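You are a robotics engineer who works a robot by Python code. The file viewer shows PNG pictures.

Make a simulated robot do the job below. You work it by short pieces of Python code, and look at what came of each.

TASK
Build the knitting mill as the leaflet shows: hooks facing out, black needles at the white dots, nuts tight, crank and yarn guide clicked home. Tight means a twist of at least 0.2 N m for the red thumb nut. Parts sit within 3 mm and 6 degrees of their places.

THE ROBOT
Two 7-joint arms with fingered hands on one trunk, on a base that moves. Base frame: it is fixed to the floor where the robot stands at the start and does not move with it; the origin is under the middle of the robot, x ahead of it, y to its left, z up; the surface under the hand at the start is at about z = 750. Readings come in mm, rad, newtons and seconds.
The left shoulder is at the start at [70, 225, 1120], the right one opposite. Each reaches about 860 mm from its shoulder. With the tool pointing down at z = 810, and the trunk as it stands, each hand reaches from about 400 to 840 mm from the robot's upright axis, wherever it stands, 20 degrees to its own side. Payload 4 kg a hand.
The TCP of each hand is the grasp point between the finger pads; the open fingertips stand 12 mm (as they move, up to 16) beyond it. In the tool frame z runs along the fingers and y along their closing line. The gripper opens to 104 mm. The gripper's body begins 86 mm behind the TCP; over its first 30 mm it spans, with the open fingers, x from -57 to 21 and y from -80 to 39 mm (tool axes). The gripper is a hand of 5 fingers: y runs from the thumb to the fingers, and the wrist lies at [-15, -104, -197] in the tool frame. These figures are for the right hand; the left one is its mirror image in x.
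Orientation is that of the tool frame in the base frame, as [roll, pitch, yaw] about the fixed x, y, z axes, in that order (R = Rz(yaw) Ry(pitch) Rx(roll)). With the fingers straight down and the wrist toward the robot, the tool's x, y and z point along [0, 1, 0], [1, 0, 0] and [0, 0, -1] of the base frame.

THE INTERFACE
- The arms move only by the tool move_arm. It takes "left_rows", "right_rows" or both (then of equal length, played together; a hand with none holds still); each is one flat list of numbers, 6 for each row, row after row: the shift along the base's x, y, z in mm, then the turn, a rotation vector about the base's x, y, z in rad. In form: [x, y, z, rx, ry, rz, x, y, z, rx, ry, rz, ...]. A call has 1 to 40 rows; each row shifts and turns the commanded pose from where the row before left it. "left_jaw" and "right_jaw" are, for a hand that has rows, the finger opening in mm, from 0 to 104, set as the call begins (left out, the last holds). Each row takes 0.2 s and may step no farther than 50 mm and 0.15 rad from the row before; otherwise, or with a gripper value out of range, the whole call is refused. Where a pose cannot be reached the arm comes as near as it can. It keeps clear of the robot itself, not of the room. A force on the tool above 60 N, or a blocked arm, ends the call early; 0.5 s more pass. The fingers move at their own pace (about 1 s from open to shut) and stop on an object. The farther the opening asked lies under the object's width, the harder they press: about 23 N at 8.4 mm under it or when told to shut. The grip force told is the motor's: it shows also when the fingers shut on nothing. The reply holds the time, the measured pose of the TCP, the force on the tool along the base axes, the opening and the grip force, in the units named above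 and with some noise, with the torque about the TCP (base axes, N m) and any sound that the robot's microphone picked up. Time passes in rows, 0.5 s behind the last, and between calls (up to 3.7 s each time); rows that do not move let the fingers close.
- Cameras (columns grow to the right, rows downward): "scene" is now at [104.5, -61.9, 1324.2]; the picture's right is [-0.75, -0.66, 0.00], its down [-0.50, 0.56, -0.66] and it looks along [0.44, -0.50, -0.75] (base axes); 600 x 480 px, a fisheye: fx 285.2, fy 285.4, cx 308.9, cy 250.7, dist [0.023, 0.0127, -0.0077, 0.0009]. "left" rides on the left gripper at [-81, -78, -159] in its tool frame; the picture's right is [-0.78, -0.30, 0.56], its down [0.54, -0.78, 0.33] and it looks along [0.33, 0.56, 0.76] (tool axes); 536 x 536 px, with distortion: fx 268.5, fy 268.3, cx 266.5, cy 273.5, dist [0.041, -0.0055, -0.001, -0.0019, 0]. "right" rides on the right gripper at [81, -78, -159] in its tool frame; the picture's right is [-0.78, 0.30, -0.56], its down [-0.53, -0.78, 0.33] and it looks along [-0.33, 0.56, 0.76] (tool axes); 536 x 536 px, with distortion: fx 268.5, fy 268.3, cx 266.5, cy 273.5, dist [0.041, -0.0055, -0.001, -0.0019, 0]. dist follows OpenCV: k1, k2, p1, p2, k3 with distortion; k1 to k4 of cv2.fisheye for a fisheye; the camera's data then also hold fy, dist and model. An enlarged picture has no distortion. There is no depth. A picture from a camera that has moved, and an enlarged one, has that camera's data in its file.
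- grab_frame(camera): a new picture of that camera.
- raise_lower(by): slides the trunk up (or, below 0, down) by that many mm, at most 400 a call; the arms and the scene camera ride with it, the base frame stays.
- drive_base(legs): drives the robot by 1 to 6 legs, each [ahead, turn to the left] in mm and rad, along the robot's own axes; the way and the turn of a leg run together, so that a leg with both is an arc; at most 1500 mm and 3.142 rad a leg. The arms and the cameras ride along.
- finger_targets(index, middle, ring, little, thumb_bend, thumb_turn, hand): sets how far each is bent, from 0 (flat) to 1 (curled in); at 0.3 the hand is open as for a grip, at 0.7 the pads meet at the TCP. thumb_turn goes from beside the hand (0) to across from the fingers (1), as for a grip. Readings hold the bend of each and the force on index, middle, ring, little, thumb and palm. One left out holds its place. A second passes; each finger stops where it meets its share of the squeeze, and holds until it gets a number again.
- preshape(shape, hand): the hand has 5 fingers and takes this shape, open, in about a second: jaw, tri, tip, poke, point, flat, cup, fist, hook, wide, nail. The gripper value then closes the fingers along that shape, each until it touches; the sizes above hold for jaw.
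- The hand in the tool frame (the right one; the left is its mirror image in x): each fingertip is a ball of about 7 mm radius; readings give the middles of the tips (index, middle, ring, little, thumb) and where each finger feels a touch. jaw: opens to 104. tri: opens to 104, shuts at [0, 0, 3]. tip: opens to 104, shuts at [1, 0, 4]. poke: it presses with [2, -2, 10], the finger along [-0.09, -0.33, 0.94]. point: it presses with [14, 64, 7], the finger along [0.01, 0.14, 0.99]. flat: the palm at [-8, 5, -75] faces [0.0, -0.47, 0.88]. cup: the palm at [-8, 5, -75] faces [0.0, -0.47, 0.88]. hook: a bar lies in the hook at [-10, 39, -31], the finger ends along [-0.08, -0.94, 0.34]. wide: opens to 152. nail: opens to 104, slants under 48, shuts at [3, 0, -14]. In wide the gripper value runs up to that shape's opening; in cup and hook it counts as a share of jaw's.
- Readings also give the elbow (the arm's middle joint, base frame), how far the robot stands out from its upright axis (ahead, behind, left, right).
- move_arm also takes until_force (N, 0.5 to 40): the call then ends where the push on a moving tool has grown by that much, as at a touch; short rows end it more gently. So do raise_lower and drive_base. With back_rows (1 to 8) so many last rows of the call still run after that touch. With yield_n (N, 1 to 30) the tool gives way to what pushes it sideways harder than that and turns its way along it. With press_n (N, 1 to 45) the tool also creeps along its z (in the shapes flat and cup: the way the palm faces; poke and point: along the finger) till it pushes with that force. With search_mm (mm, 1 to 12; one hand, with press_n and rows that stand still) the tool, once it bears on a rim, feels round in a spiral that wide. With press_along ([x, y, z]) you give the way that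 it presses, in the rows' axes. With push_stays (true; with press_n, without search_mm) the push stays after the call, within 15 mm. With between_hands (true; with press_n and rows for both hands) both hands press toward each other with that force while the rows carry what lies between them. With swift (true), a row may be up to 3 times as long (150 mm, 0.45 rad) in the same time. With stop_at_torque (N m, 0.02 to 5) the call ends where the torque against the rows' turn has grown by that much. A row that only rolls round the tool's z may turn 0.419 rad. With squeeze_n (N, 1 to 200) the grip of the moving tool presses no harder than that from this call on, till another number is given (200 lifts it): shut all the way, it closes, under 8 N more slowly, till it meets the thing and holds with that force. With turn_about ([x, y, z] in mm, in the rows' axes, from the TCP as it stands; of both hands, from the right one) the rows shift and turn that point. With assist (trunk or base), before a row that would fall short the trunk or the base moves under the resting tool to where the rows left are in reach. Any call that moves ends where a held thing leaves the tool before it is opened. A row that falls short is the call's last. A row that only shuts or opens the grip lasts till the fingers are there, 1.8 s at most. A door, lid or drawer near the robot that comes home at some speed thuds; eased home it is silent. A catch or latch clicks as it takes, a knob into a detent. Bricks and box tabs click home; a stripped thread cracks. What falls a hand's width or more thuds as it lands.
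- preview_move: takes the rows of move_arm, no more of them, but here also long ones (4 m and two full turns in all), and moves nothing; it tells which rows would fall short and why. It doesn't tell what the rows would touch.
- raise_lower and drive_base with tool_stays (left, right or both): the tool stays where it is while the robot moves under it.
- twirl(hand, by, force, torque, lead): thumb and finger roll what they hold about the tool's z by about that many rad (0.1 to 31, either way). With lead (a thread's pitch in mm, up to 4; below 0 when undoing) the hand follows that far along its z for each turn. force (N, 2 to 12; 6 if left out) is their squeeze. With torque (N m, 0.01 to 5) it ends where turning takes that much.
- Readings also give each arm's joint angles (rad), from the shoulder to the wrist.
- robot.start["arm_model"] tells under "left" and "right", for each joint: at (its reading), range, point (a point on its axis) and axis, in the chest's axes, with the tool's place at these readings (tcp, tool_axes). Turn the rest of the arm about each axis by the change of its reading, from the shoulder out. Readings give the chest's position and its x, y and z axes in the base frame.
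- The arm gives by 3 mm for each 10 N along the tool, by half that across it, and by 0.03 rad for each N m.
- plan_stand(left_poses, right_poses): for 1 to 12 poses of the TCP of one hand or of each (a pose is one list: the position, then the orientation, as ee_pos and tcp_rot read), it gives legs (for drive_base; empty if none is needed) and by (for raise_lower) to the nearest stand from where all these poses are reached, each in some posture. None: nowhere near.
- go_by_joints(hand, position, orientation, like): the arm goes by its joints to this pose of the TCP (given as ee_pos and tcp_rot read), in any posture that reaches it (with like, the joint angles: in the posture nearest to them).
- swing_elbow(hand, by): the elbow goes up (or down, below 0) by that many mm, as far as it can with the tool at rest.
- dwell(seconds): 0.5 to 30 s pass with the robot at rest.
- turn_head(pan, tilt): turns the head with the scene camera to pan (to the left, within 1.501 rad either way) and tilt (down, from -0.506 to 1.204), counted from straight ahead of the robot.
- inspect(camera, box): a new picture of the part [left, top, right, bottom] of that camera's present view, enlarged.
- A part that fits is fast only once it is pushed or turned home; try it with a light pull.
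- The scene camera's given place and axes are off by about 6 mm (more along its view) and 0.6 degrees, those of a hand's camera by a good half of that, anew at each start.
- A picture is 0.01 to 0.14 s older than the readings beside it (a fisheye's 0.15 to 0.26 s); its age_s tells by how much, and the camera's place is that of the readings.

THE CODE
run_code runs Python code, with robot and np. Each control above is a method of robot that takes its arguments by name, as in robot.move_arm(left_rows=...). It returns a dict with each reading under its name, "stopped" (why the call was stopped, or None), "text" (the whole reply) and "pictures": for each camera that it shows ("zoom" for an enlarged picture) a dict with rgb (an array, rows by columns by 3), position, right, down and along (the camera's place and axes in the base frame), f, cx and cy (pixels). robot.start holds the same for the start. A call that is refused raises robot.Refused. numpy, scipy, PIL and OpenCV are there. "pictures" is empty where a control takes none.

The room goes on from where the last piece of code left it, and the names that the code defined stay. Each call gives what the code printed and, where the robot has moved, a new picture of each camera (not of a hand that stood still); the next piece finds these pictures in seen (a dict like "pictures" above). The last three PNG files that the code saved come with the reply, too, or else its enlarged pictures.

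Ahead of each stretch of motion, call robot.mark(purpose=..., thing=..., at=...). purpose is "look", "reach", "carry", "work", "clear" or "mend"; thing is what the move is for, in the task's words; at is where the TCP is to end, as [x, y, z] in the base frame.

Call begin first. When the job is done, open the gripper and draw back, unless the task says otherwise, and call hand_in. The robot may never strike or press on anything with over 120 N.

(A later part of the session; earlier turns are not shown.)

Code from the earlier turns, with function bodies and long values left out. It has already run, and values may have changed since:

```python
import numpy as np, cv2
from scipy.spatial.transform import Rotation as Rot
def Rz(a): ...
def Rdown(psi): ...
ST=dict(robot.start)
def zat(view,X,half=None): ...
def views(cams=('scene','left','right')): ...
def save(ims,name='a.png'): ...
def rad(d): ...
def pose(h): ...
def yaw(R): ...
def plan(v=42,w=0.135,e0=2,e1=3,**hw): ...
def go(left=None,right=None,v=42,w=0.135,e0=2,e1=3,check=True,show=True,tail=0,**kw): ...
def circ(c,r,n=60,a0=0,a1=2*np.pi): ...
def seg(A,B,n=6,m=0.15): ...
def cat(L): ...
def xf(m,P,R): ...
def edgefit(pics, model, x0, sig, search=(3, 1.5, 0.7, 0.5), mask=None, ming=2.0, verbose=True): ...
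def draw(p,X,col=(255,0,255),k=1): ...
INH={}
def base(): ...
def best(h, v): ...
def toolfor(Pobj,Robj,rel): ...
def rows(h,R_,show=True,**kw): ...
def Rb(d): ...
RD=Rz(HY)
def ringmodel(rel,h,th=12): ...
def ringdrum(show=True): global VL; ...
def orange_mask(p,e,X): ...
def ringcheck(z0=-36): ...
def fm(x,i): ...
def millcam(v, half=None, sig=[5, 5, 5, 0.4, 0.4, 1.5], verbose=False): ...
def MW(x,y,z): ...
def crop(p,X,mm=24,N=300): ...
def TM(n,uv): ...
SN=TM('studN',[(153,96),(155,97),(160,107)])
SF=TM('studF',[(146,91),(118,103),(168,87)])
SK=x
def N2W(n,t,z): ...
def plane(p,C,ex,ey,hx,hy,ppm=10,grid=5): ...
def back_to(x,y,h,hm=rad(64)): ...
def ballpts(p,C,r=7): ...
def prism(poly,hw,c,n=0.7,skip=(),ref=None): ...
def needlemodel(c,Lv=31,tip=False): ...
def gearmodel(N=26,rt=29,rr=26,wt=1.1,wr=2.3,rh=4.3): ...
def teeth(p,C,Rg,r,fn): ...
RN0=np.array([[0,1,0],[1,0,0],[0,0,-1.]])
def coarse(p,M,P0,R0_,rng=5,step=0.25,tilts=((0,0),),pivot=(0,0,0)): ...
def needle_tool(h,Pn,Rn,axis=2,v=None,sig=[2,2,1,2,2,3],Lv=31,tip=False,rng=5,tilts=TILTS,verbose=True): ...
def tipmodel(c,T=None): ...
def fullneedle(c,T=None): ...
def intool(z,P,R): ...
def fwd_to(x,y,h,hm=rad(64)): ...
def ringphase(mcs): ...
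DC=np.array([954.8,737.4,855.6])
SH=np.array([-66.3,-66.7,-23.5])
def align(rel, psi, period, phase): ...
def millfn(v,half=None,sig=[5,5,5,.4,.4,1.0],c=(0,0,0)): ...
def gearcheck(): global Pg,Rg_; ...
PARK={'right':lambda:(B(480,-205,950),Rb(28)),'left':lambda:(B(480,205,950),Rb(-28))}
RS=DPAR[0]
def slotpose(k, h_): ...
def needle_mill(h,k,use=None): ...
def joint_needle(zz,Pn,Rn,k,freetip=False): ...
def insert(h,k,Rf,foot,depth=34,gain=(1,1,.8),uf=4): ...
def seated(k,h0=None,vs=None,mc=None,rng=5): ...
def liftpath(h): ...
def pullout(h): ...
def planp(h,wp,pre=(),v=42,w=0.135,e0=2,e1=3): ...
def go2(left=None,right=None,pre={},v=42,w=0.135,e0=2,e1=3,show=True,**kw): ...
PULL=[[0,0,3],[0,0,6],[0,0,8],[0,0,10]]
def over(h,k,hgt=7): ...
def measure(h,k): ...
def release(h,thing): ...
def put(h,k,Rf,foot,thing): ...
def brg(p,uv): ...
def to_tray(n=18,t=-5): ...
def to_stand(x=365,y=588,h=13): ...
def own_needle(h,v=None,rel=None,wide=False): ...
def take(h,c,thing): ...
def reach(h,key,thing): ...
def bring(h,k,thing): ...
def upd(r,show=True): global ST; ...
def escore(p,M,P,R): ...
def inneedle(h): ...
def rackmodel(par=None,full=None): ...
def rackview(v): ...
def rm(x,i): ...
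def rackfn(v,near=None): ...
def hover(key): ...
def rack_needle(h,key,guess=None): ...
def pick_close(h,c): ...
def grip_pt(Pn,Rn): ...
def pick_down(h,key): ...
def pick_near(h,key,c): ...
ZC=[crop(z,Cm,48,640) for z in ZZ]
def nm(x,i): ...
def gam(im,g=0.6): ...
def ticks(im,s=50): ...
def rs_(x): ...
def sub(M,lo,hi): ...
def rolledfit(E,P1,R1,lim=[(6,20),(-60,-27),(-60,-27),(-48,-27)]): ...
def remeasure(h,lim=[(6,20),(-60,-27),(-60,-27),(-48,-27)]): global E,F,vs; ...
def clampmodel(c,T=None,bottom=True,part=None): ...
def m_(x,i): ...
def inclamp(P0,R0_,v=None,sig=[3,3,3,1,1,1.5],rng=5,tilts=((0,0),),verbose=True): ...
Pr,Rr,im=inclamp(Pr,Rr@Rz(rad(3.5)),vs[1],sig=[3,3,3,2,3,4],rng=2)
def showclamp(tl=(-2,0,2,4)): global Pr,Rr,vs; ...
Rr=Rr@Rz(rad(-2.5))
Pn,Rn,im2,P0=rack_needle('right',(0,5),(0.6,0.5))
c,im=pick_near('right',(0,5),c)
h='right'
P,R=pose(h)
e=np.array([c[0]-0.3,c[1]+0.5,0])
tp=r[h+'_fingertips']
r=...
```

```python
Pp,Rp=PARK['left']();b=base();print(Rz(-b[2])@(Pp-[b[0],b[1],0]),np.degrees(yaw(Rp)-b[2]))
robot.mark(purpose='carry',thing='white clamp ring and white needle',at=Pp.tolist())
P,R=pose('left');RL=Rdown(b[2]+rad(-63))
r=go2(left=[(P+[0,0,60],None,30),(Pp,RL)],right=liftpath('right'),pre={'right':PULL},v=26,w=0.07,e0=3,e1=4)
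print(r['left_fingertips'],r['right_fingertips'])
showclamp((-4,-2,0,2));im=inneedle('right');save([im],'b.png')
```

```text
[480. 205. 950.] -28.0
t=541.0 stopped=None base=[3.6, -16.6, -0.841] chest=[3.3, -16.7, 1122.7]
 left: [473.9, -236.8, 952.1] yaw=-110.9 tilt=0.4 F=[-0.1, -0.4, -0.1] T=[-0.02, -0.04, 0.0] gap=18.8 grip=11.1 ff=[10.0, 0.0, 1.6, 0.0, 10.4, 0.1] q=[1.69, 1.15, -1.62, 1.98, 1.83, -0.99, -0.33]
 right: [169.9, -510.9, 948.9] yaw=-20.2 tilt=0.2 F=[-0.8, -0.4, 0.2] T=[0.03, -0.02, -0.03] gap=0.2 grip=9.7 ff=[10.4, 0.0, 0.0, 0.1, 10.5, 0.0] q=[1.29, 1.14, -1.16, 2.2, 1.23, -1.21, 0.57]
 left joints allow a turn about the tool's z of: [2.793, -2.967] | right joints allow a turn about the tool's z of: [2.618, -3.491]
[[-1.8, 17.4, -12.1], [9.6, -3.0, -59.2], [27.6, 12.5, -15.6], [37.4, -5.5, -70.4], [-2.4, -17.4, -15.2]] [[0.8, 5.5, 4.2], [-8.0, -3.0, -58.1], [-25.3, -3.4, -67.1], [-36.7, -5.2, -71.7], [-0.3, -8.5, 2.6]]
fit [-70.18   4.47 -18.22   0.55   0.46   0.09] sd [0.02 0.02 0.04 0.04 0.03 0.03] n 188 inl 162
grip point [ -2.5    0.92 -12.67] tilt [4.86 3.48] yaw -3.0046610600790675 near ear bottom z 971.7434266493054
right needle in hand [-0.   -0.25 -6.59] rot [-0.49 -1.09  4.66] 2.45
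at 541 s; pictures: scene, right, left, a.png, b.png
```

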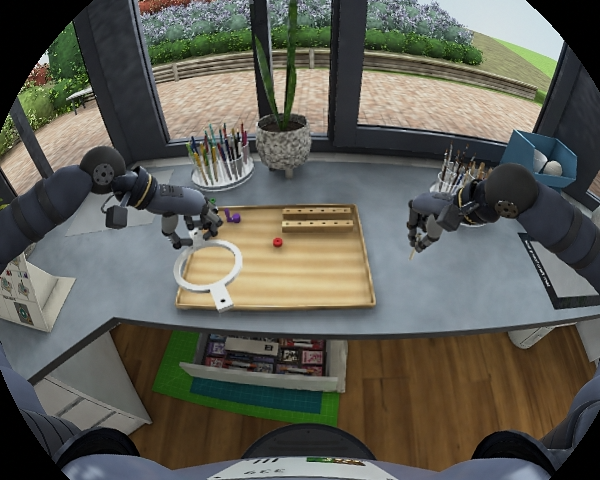

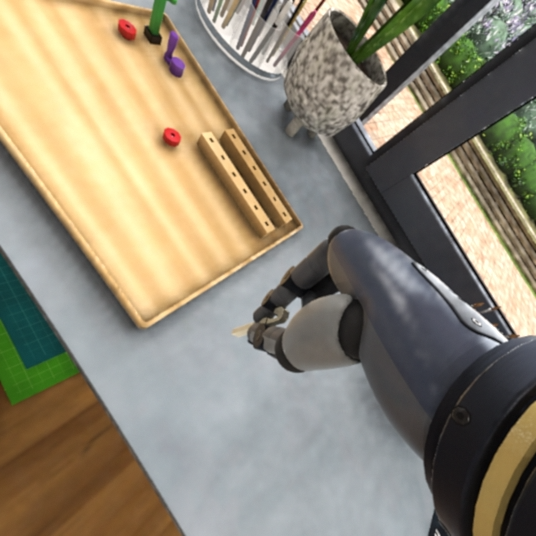

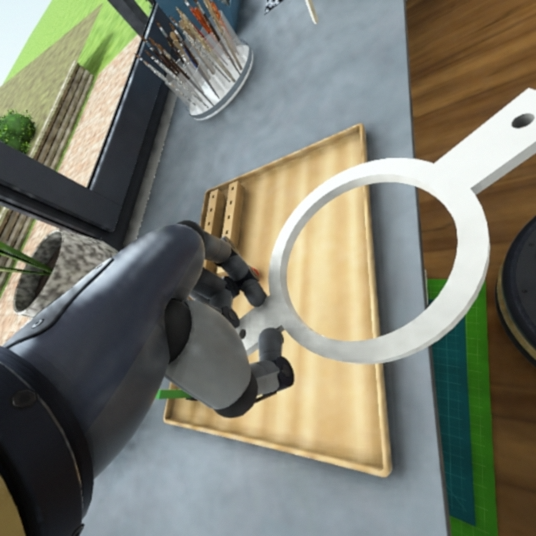

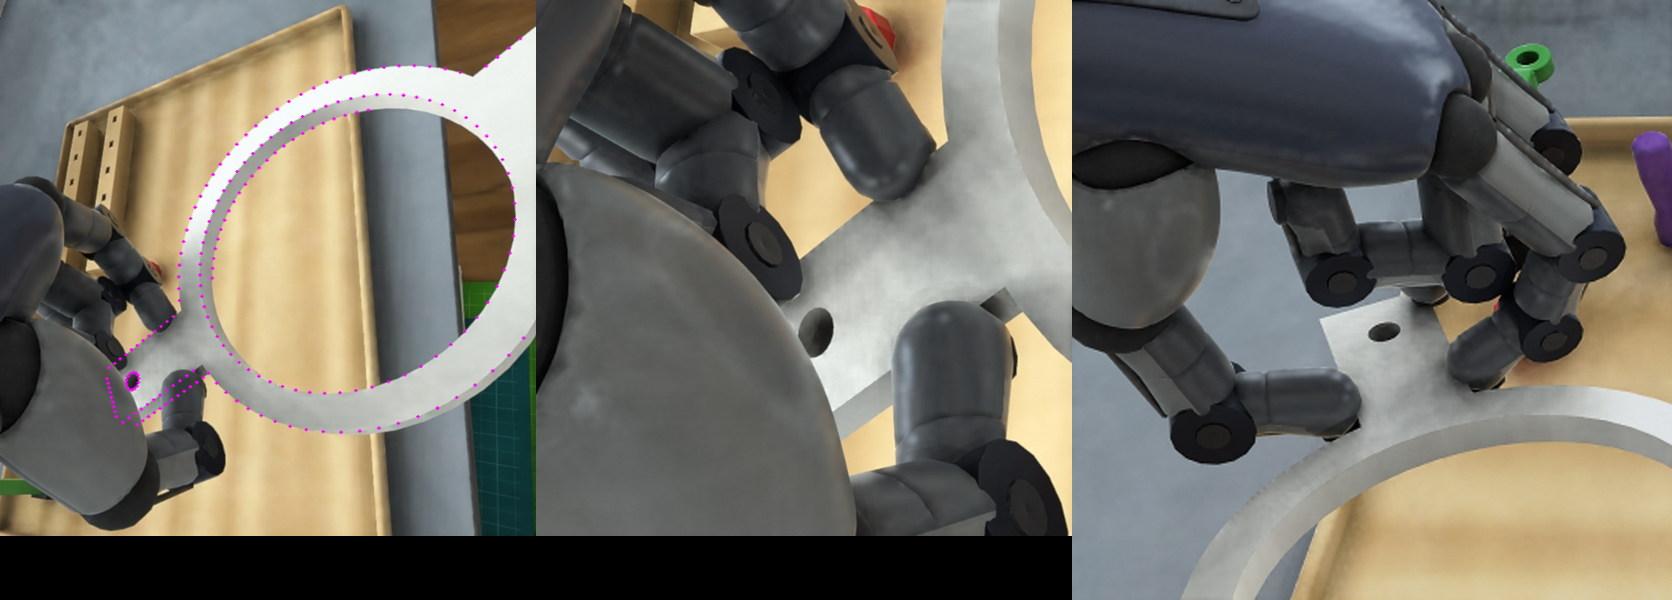

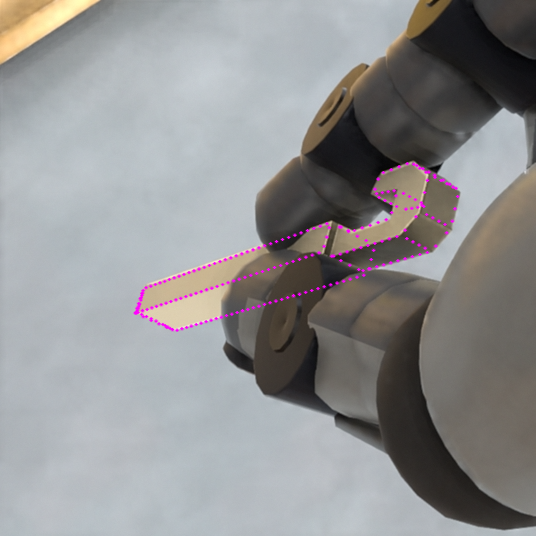

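```python
robot.mark(purpose='carry',thing='white needle and white clamp ring',at=MW(*(Rz(5*np.pi/6)@[RS,0,14])).tolist())
to_stand(x=375,y=588,h=12)
print(ST['left_finger forces'],ST['left_fingertips'],ST['right_finger forces'],ST['right_fingertips'])
showclamp((-6,-4,-2,0,2));im=inneedle('right');save([im],'b.png')
```

```text
at stand [345.8, 594.4, 1122.6] 14.5 None
[9.7, 0.1, 1.3, 0.0, 10.2, 0.1] [[-1.8, 17.4, -12.1], [9.6, -3.0, -59.2], [27.6, 12.5, -15.6], [37.4, -5.5, -70.4], [-2.4, -17.4, -15.2]] [10.2, 0.0, 0.1, 0.0, 10.1, 0.0] [[0.8, 5.5, 4.2], [-8.0, -3.0, -58.1], [-25.3, -3.4, -67.1], [-36.7, -5.2, -71.7], [-0.3, -7.2, 3.1]]
fit [-69.65   4.58 -17.03   0.72  -1.17  -0.11] sd [0.02 0.02 0.05 0.04 0.04 0.03] n 185 inl 152
grip point [ -1.9   1.  -12.5] tilt [4.04 4.3 ] yaw -3.0283995250803244 near ear bottom z 968.8210937620535
right needle in hand [-0.49  0.35 -6.64] rot [-0.24  0.43  4.8 ] 2.22
at 551 s; pictures: scene, right, left, a.png, b.png
```

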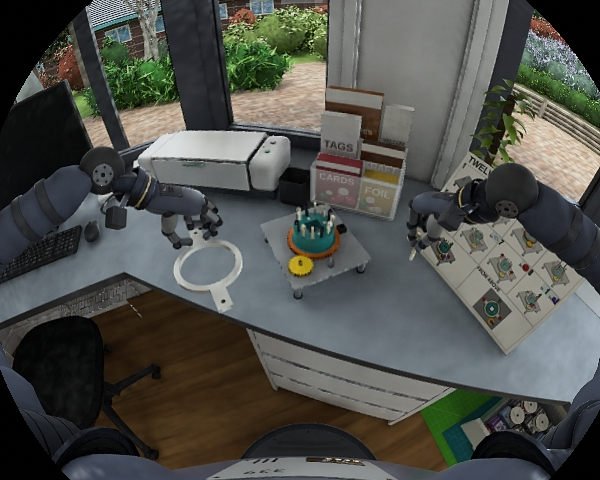

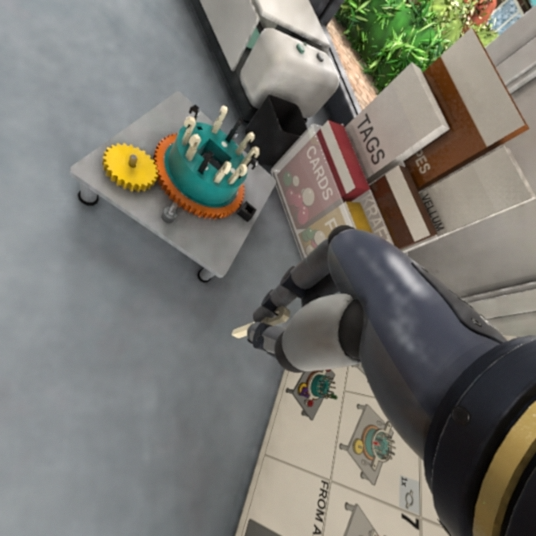

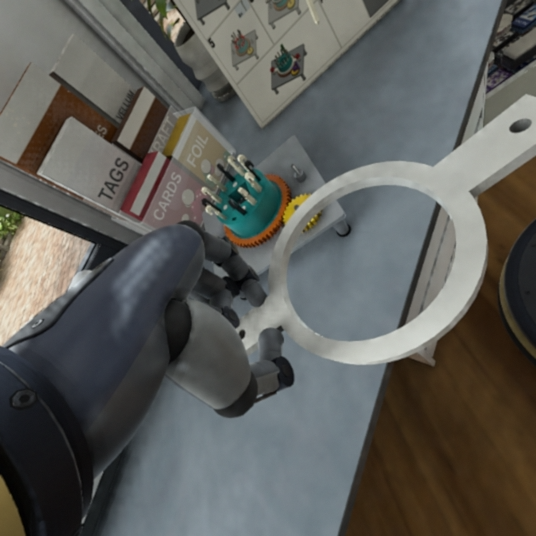

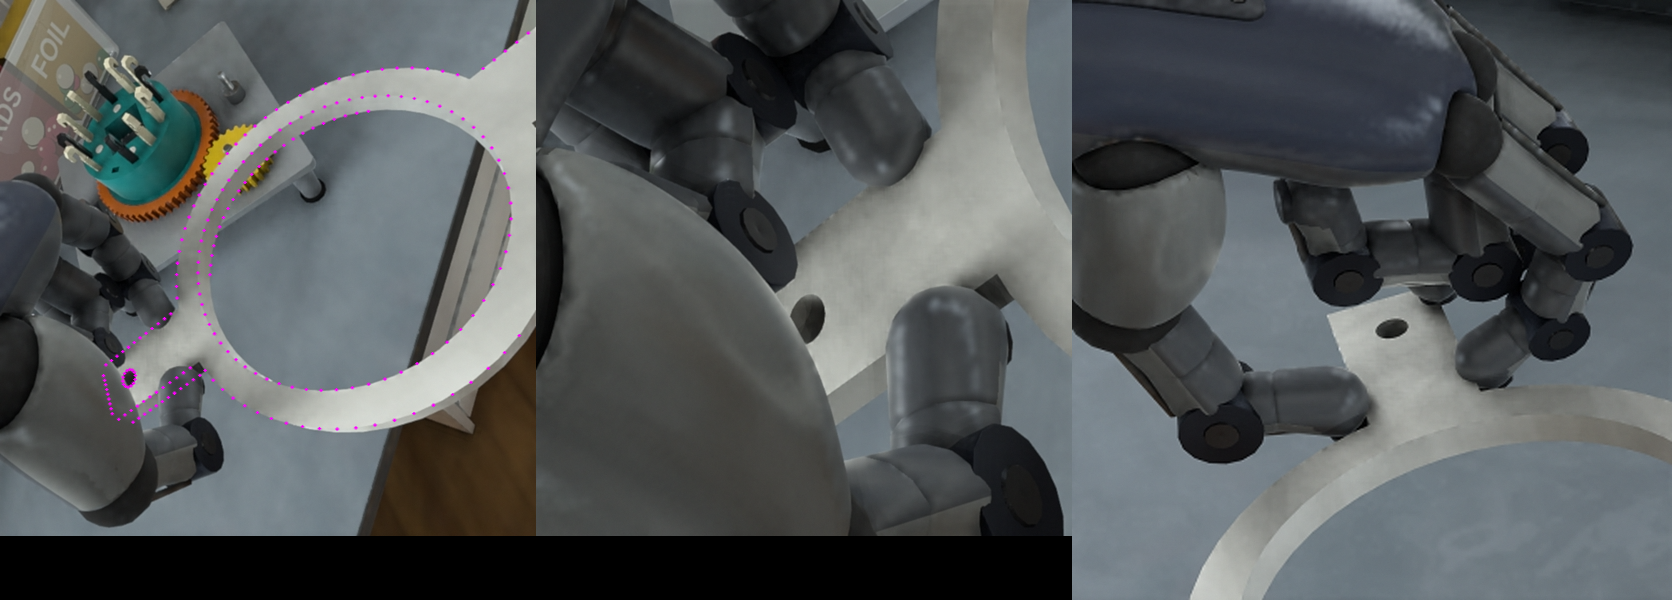

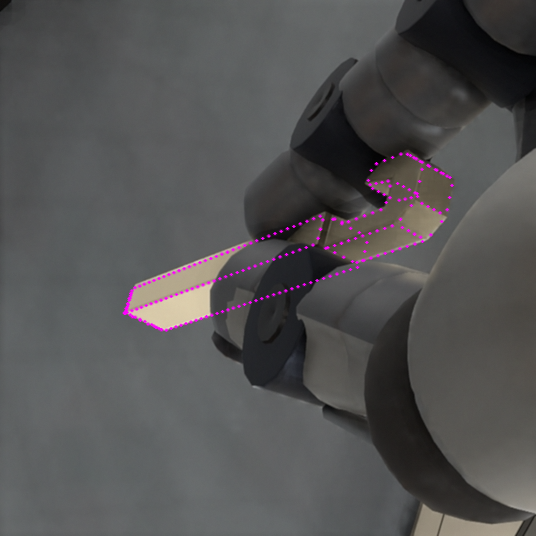

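```python
def prev(**k):
    rw=plan(38,.125,2,3,**k);t=robot.preview_move(**{h+'_rows':r_.ravel().round(5).tolist() for h,r_ in rw.items()})['text'];print(t.split('\n')[0][:600])
wp=over('right',5,8);prev(right=wp+[(wp[-1][0]-[0,0,44],None)])
RCT=RD@Rz(np.pi/2)
Pt,Rt=toolfor(MW(0,0,60),RCT,(Pr,Rr));print(Pt,np.degrees(yaw(Rt)),np.degrees(np.arccos(-Rt[2,2])))
prev(left=[(Pt,Rt),(Pt-[0,0,90],None)])
```

```text
every row is in reach
[1008.96  782.96  903.22] -52.900206755323424 5.904615322092637
every row is in reach
at 551 s; pictures: scene
```

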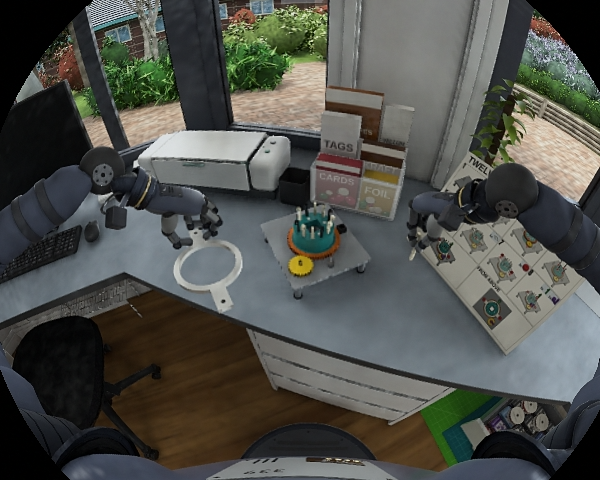

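```python
Rf,foot,im=bring('right',5,'white needle');print(ST['right_fingertips'],ST['left_finger forces'])
save([im],'a.png')
```

```text
right needle in hand [-0.5   0.34 -6.67] rot [-0.22  0.43  4.72] 2.24
None [1.346, 0.213, -1.171, 1.035, 1.609, -1.239, -0.703]
right needle in hand [-0.07  0.4  -6.68] rot [-0.06  0.97 -1.28] 2.58
coarse [-0.53  0.79  1.96] [0.45 0.22 0.33]
fit [-32.48  21.03  61.99   0.26  -0.05  -1.51] sd [0.01 0.02 0.02 0.03 0.02 0.2 ] n 656 inl 278
foot off (radial,tangential,height) [-1.7  -1.97  6.59] rot err deg [-0.04  0.54 -7.39]
[[0.8, 5.5, 4.2], [-8.0, -3.0, -58.1], [-25.3, -3.4, -67.1], [-36.7, -5.2, -71.7], [2.3, -8.3, 3.3]] [9.6, 0.0, 1.3, 0.0, 10.3, 0.0]
at 554 s; pictures: scene, right, a.png
```

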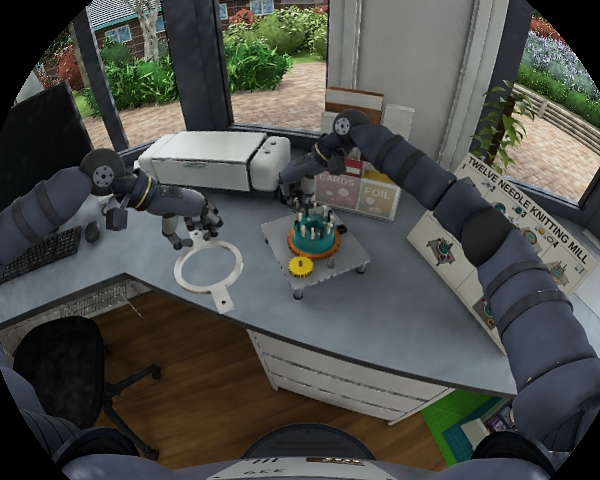

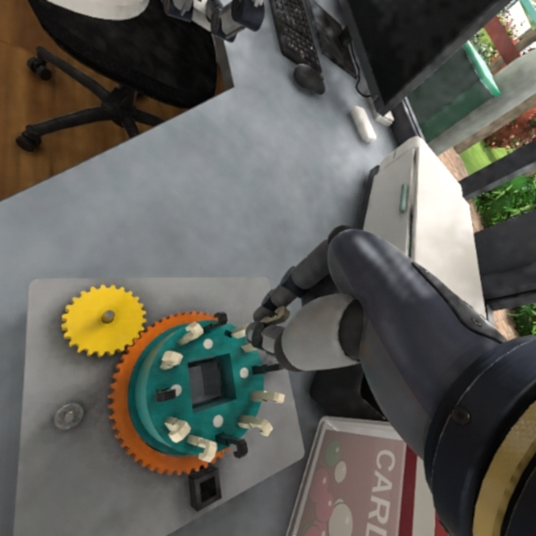

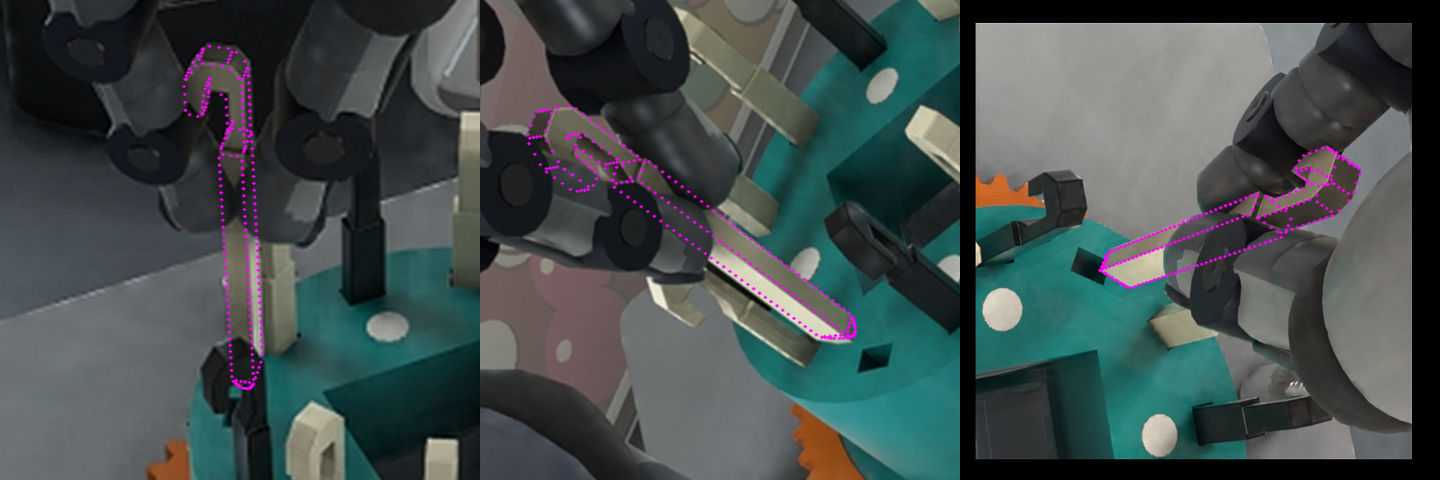

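```python
put('right',5,Rf,foot+[-0.15,0.1,0],'white needle')
vs=views();F={v:millfn(v) for v in vs}
for v in vs: print(v,(F[v].Pd-DC).round(1))
ZZ=[F[v](zat(v,MW(0,0,5),h_)) for v,h_ in zip(vs,(50,75,75))]
ims=[seated(k,17.6,vs,F) for k in(5,7,10)]
save([z['rgb'] for z in ZZ],'b.png');showclamp((-4,-2,0,2))
```

```text
t=556.9 stopped=None base=[344.9, 593.2, 0.257] chest=[346.6, 595.1, 1122.4]
 right: [947.2, 774.7, 870.0] yaw=101.0 tilt=0.8 F=[0.4, 0.5, 2.2] T=[-0.02, -0.04, -0.03] gap=0.2 grip=9.9 ff=[10.1, 0.0, 0.0, 0.0, 9.9, 0.1] q=[1.3, 0.19, -1.2, 0.96, 1.66, -1.23, -0.87]
 right joints allow a turn about the tool's z of: [2.793, -0.524]
went down 39.1 depth about 32.5
s194 [-2.3 -0.3  0.8]
l194 [ 0.6  1.2 -0.8]
r194 [-1.  -0.7 -0.4]
slot 5 shoulder [ 0.28  0.17 17.98] rot [ 1.08 -0.67  0.19] score 8.06
slot 7 shoulder [ 0.53 -0.39 17.92] rot [-0.9   0.29  1.31] score 8.15
slot 10 shoulder [ 0.41 -0.11 18.08] rot [ 1.01 -0.69  0.23] score 8.62
fit [-69.47   4.89 -18.08   0.87  -1.03  -0.17] sd [0.02 0.02 0.04 0.04 0.03 0.03] n 180 inl 150
grip point [ -1.82   1.03 -12.38] tilt [5.08 5.16] yaw -3.265022833587178 near ear bottom z 970.8072223268555
at 562 s; pictures: scene, right, b.png, a.png
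```

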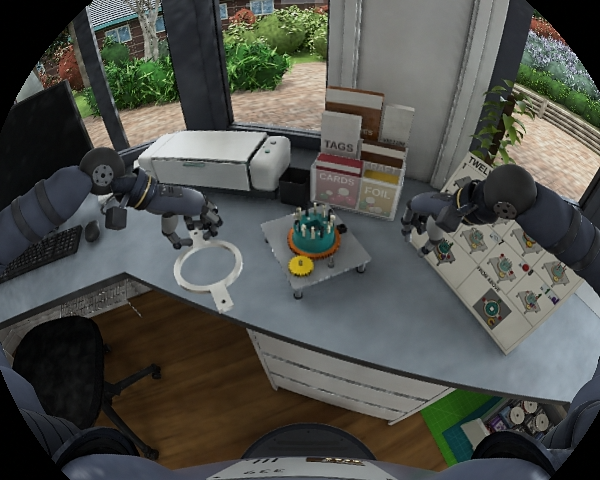

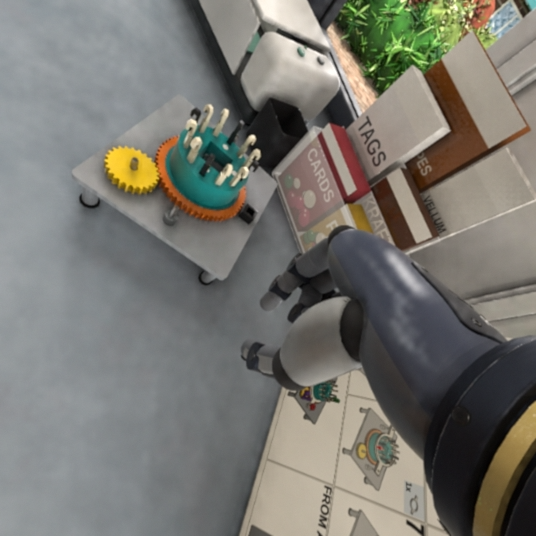

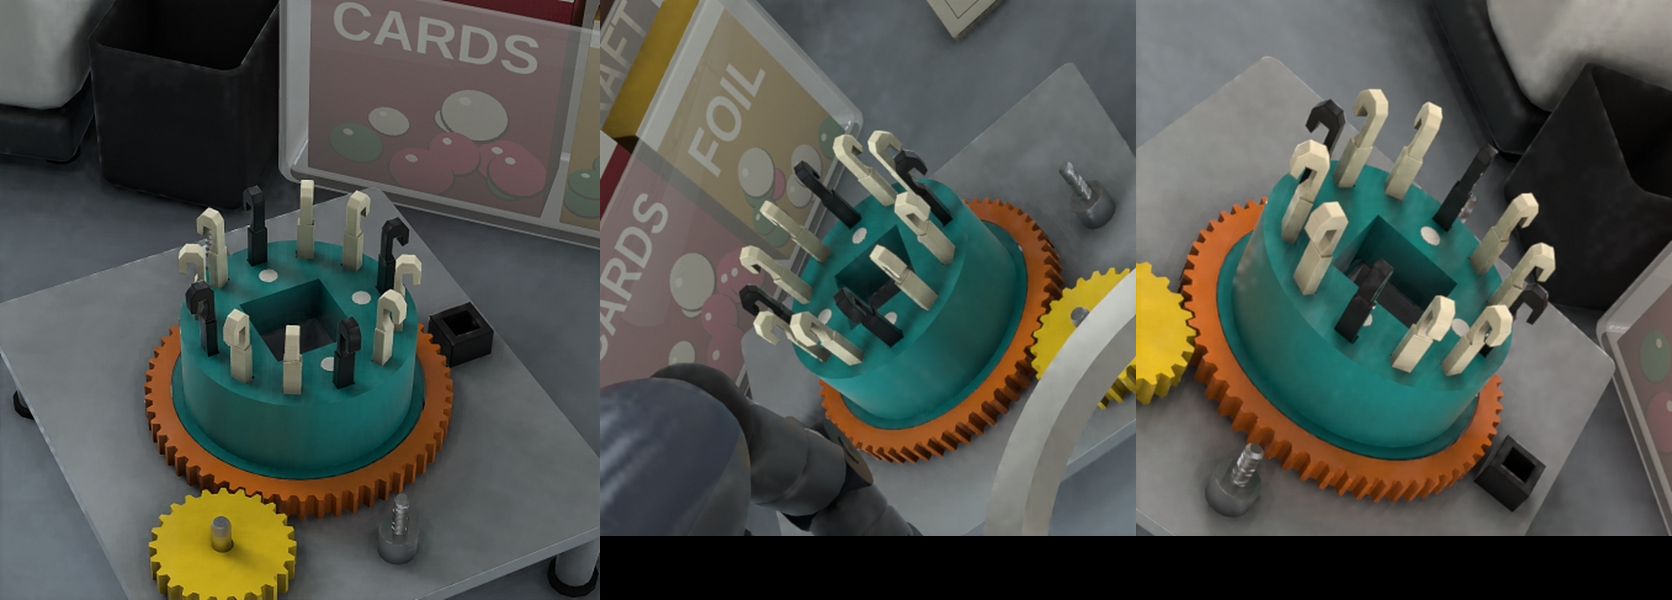

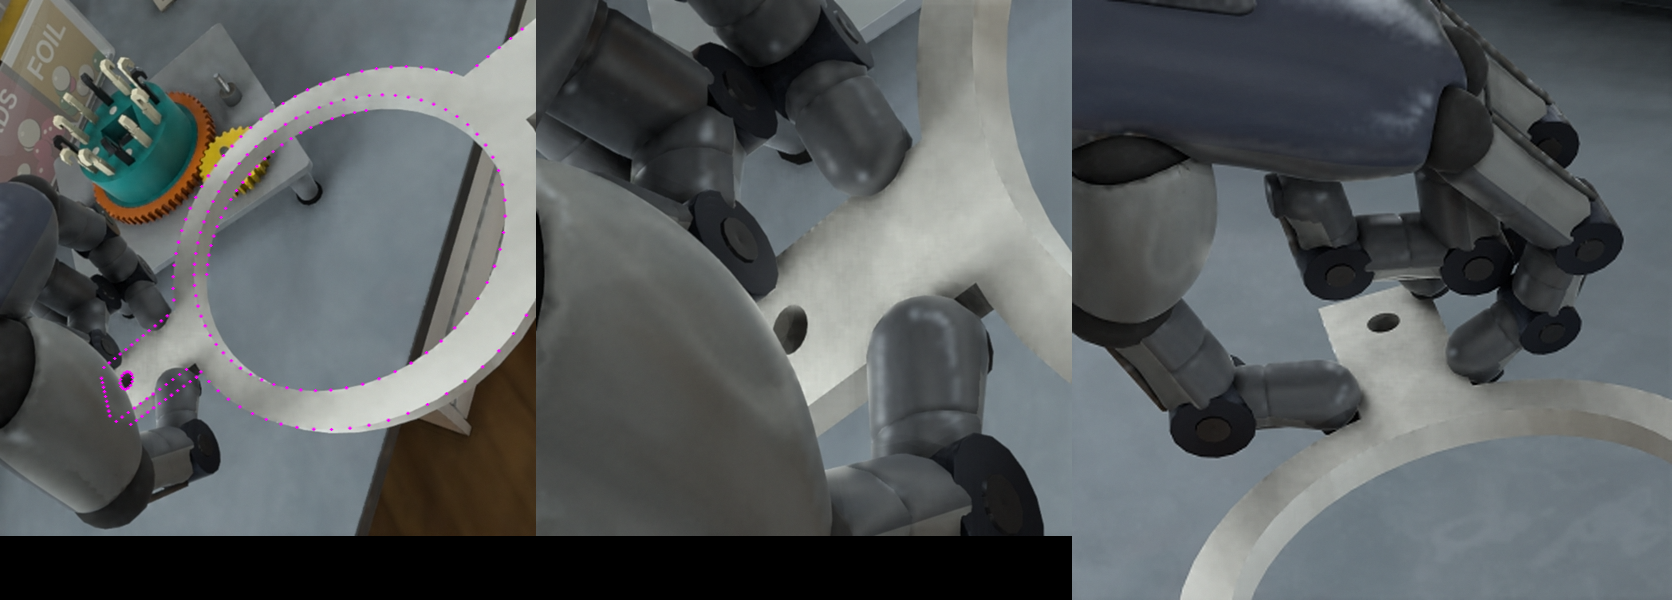

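```python
vs=views();F={v:millfn(v) for v in vs}
print(SN,SF,SH,SK)
ZN=[F[v](zat(v,MW(-.7,-90.4,-32),h_)) for v,h_ in zip(vs,(12,22,22))]
ZF=[F[v](zat(v,MW(-.6,88.5,-32),h_)) for v,h_ in zip(vs,(12,22,22))]
save([z['rgb'] for z in ZN],'a.png');save([z['rgb'] for z in ZF],'b.png')
```

```text
[ -0.83 -90.8  -16.8 ] [ -0.56  88.45 -17.01] [-66.3 -66.7 -23.5] [ 79.31  -0.36 -35.9   12.34  12.23  20.48  20.12]
at 562 s; pictures: a.png, b.png
```

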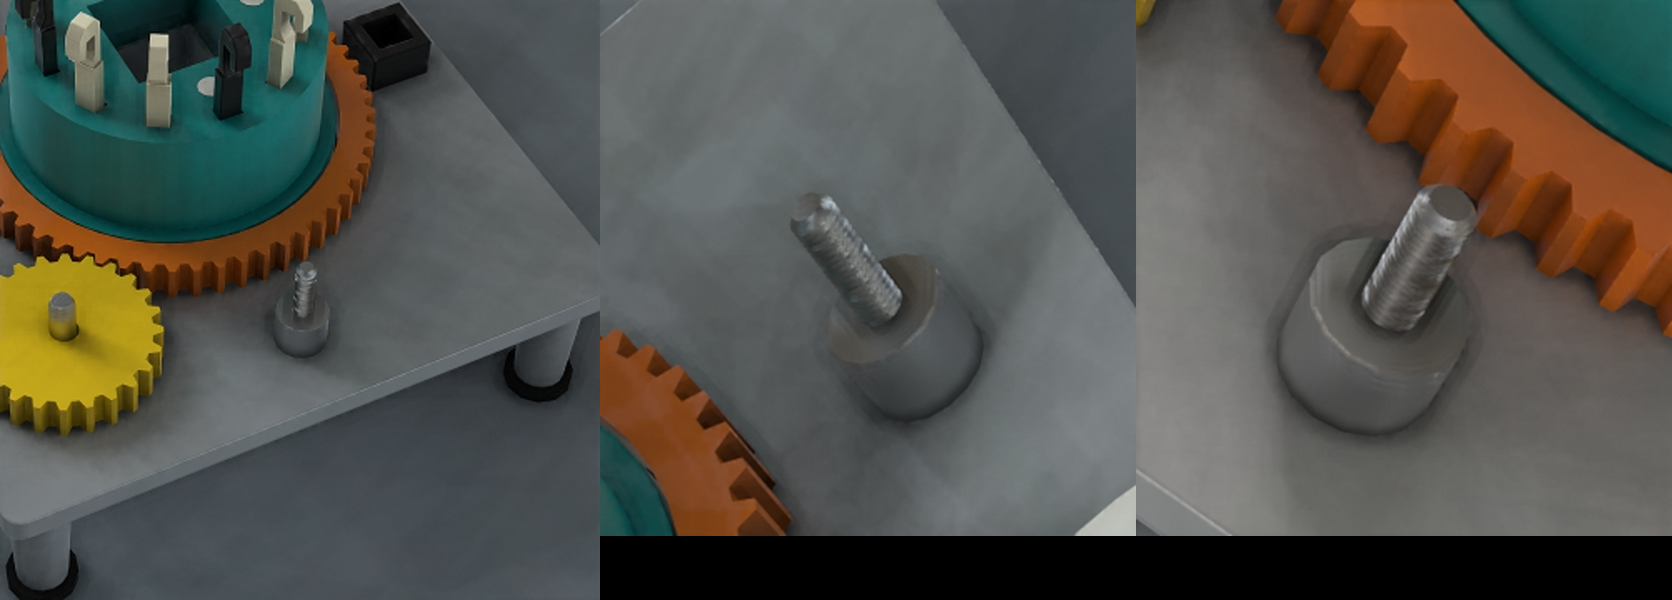

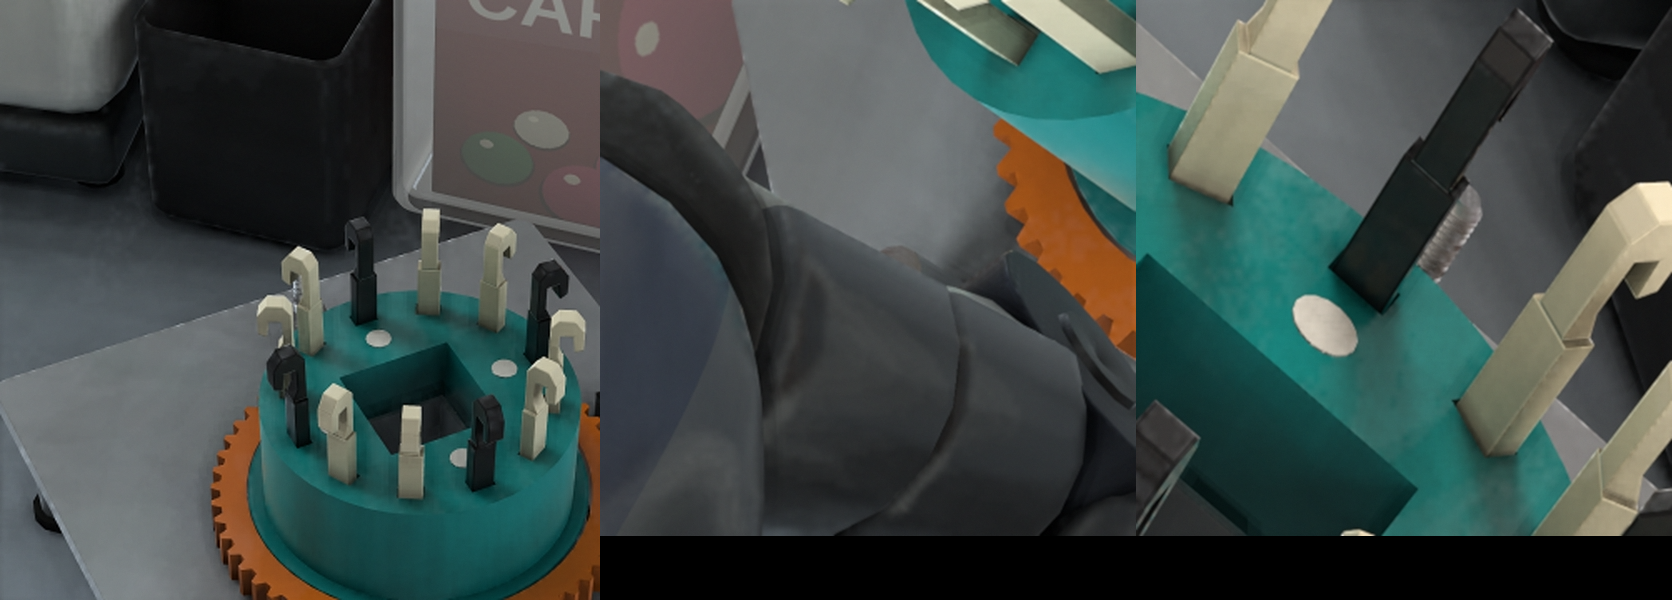

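```python
def studmodel(c,T=(2.2,3.0,8.0,21.0,33.3),post=True):
    rt,rs,rp,hp_,hb=T;az=np.arctan2(c[1],c[0]);u=np.array([-np.sin(az),np.cos(az),0]);L=[circ([0,0,0],rt,14)]
    for s in(1,-1): L.append(seg(s*rs*u+[0,0,-2],s*rs*u+[0,0,-hp_+1],14,.05))
    if post:
        L+=[circ([0,0,-hp_],rp,18,az-2.4,az+2.4),circ([0,0,-hb],rp,14,az-1.4,az+1.4)]
        for s in(1,-1): L.append(seg(s*rp*u+[0,0,-hp_],s*rp*u+[0,0,-hb],6))
    return cat(L)
ZN2=[crop(z,SN+[0,0,-15],26,480) for z in ZN]
m_=lambda x,i: xf(studmodel(ZN2[i]['position']-SN,x[3:]),x[:3],np.eye(3))
x=edgefit(ZN2,m_,np.r_[SN,2.2,3,8,21,33.3],[1.5,1.5,1.5,.3,.2,.3,1,1],search=(1.5,1,.6,.5),ming=1)
save([draw(z,m_(x,i)[0]) for i,z in enumerate(ZN2)],'a.png');STUD=x[3:].copy();SN2=x[:3].copy()
for i in range(3):
    xi=edgefit([ZN2[i]],lambda y,j:m_(np.r_[y,x[2:]],i),x[:2],[1.5,1.5],search=(1,.6,.5),ming=1)
```

```text
fit [  0.3  -89.67 -17.36   1.99   2.9    7.82  19.95  32.58] sd [0.01 0.01 0.04 0.02 0.01 0.01 0.05 0.06] n 255 inl 211
fit [  0.33 -89.48] sd [0.02 0.03] n 85 inl 68
fit [  0.16 -89.76] sd [0.03 0.01] n 84 inl 74
fit [  0.32 -89.63] sd [0.01 0.02] n 86 inl 80
at 562 s; pictures: a.png
```

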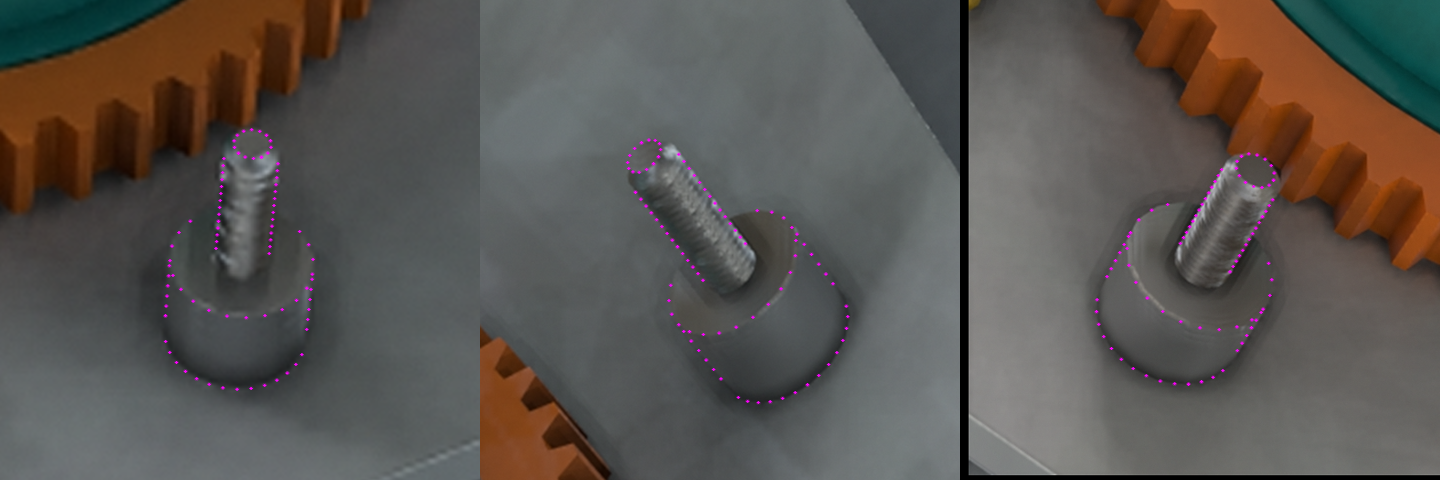

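```python
SN=SN2.copy();SF=np.array([0.45,89.25,-17.4])
Pt,Rt=toolfor(MW(-0.3,-0.7,50),RCT,(Pr,Rr))
robot.mark(purpose='carry',thing='white clamp ring',at=(Pt-[0,0,70]).tolist())
r=go(left=[(Pt+[0,0,36],Rt,25),(Pt,None)],v=24,w=0.06,e0=3,e1=4)
def measclamp(show=True,sel=(0,1,2),rng=4):
    global Pr,Rr,vs,F,ZC
    vs=views();Pr,Rr,im=inclamp(Pr,Rr,vs[1],sig=[3,3,3,2,3,4],rng=2,tilts=[(a,b) for a in(-1,0,1) for b in(-2,0,2)],verbose=False)
    F={v:millfn(v) for v in vs};print('reg',[(F[v].Pd-DC).round(1).tolist() for v in vs])
    P,R=best('left',vs[1]);fl=F[vs[1]];P0=fl.Rd.T@(P+R@Pr-fl.Pd);R0_=fl.Rd.T@R@Rr
    ZC=[F[v](zat(v,MW(*(P0+[0,-15,0])),h_)) for v,h_ in zip(vs,(55,170,100))]
    Ms=[clampmodel(R0_.T@(z['position']-P0)) for z in ZC]
    def rep(n,P1,R1):
        print(n,'centre',P1.round(2),'rot',np.degrees(Rot.from_matrix(R1@Rz(-np.pi/2)).as_rotvec()).round(2),'near hole',(P1+R1@[-89.45,0,-7.9]-SN).round(2),'far hole',(P1+R1@[89.45,0,-7.9]-SF).round(2))
    rep('hand',P0,R0_)
    def fit(ix,P1,R1,search):
        m=lambda x,i: xf(Ms[ix[i]],x[:3],Rot.from_rotvec(rad(x[3:])).as_matrix()@R1)
        x=edgefit([ZC[i] for i in ix],m,np.r_[P1,0,0,0],[2,2,2,1,1,1],search=search,verbose=False)
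        return x[:3],Rot.from_rotvec(rad(x[3:])).as_matrix()@R1
    for i in sel:
        P1,R1,s=coarse(ZC[i],Ms[i],P0,R0_,rng,0.5);rep('sole '+vs[i],*fit([i],P1,R1,(2,1,.6,.5)))
    P1,R1=fit(list(sel),P0,R0_,(3,2,1,.6,.5));rep('joint',P1,R1)
    print('in hand',(Pr+Rr@[68,0,0]).round(2),np.degrees(np.arcsin(Rr[:2,2])).round(2))
    save([draw(z,xf(M,P1,R1)[0]) for z,M in zip(ZC,Ms)],'a.png');save([F[v].im for v in vs],'b.png')
    return P1,R1
P1,R1=measclamp()
```

```text
t=565.5 stopped=None base=[344.9, 593.2, 0.257] chest=[347.0, 594.7, 1123.9]
 left: [1007.9, 783.9, 894.5] yaw=-53.1 tilt=7.4 F=[-0.2, 0.3, -2.0] T=[0.05, -0.02, 0.0] gap=17.9 grip=9.2 ff=[8.4, 0.1, 1.5, 0.0, 8.5, 0.0] q=[1.48, 0.33, -1.54, 1.02, 1.84, -0.85, -0.64]
 left joints allow a turn about the tool's z of: [0.524, -2.443]
reg [[-2.4, 0.1, 0.8], [0.2, 0.9, -1.0], [-0.9, -0.7, -0.4]]
hand centre [ 0.67 -4.43 48.36] rot [3.09 1.96 0.92] near hole [ 1.45 -3.65 52.99] far hole [-1.4  -3.95 62.72]
sole s198 centre [ 1.53 -4.96 48.46] rot [2.03 2.47 0.89] near hole [ 2.21 -4.39 54.74] far hole [-0.59 -4.55 61.16]
sole l198 centre [ 0.9  -3.24 47.24] rot [2.73 1.85 0.76] near hole [ 1.46 -2.54 52.44] far hole [-0.92 -2.78 61.03]
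sole r198 centre [ 3.92 -4.29 49.52] rot [3.53 4.88 1.11] near hole [ 4.45 -3.41 53.45] far hole [ 1.3  -3.8  64.63]
joint centre [ 3.27 -1.7  45.01] rot [ 2.28 10.11  1.26] near hole [ 3.23 -1.09 50.89] far hole [-0.22 -1.3  58.34]
in hand [ -5.27   2.27 -12.81] [2.63 7.03]
at 565 s; pictures: scene, left, a.png, b.png
```

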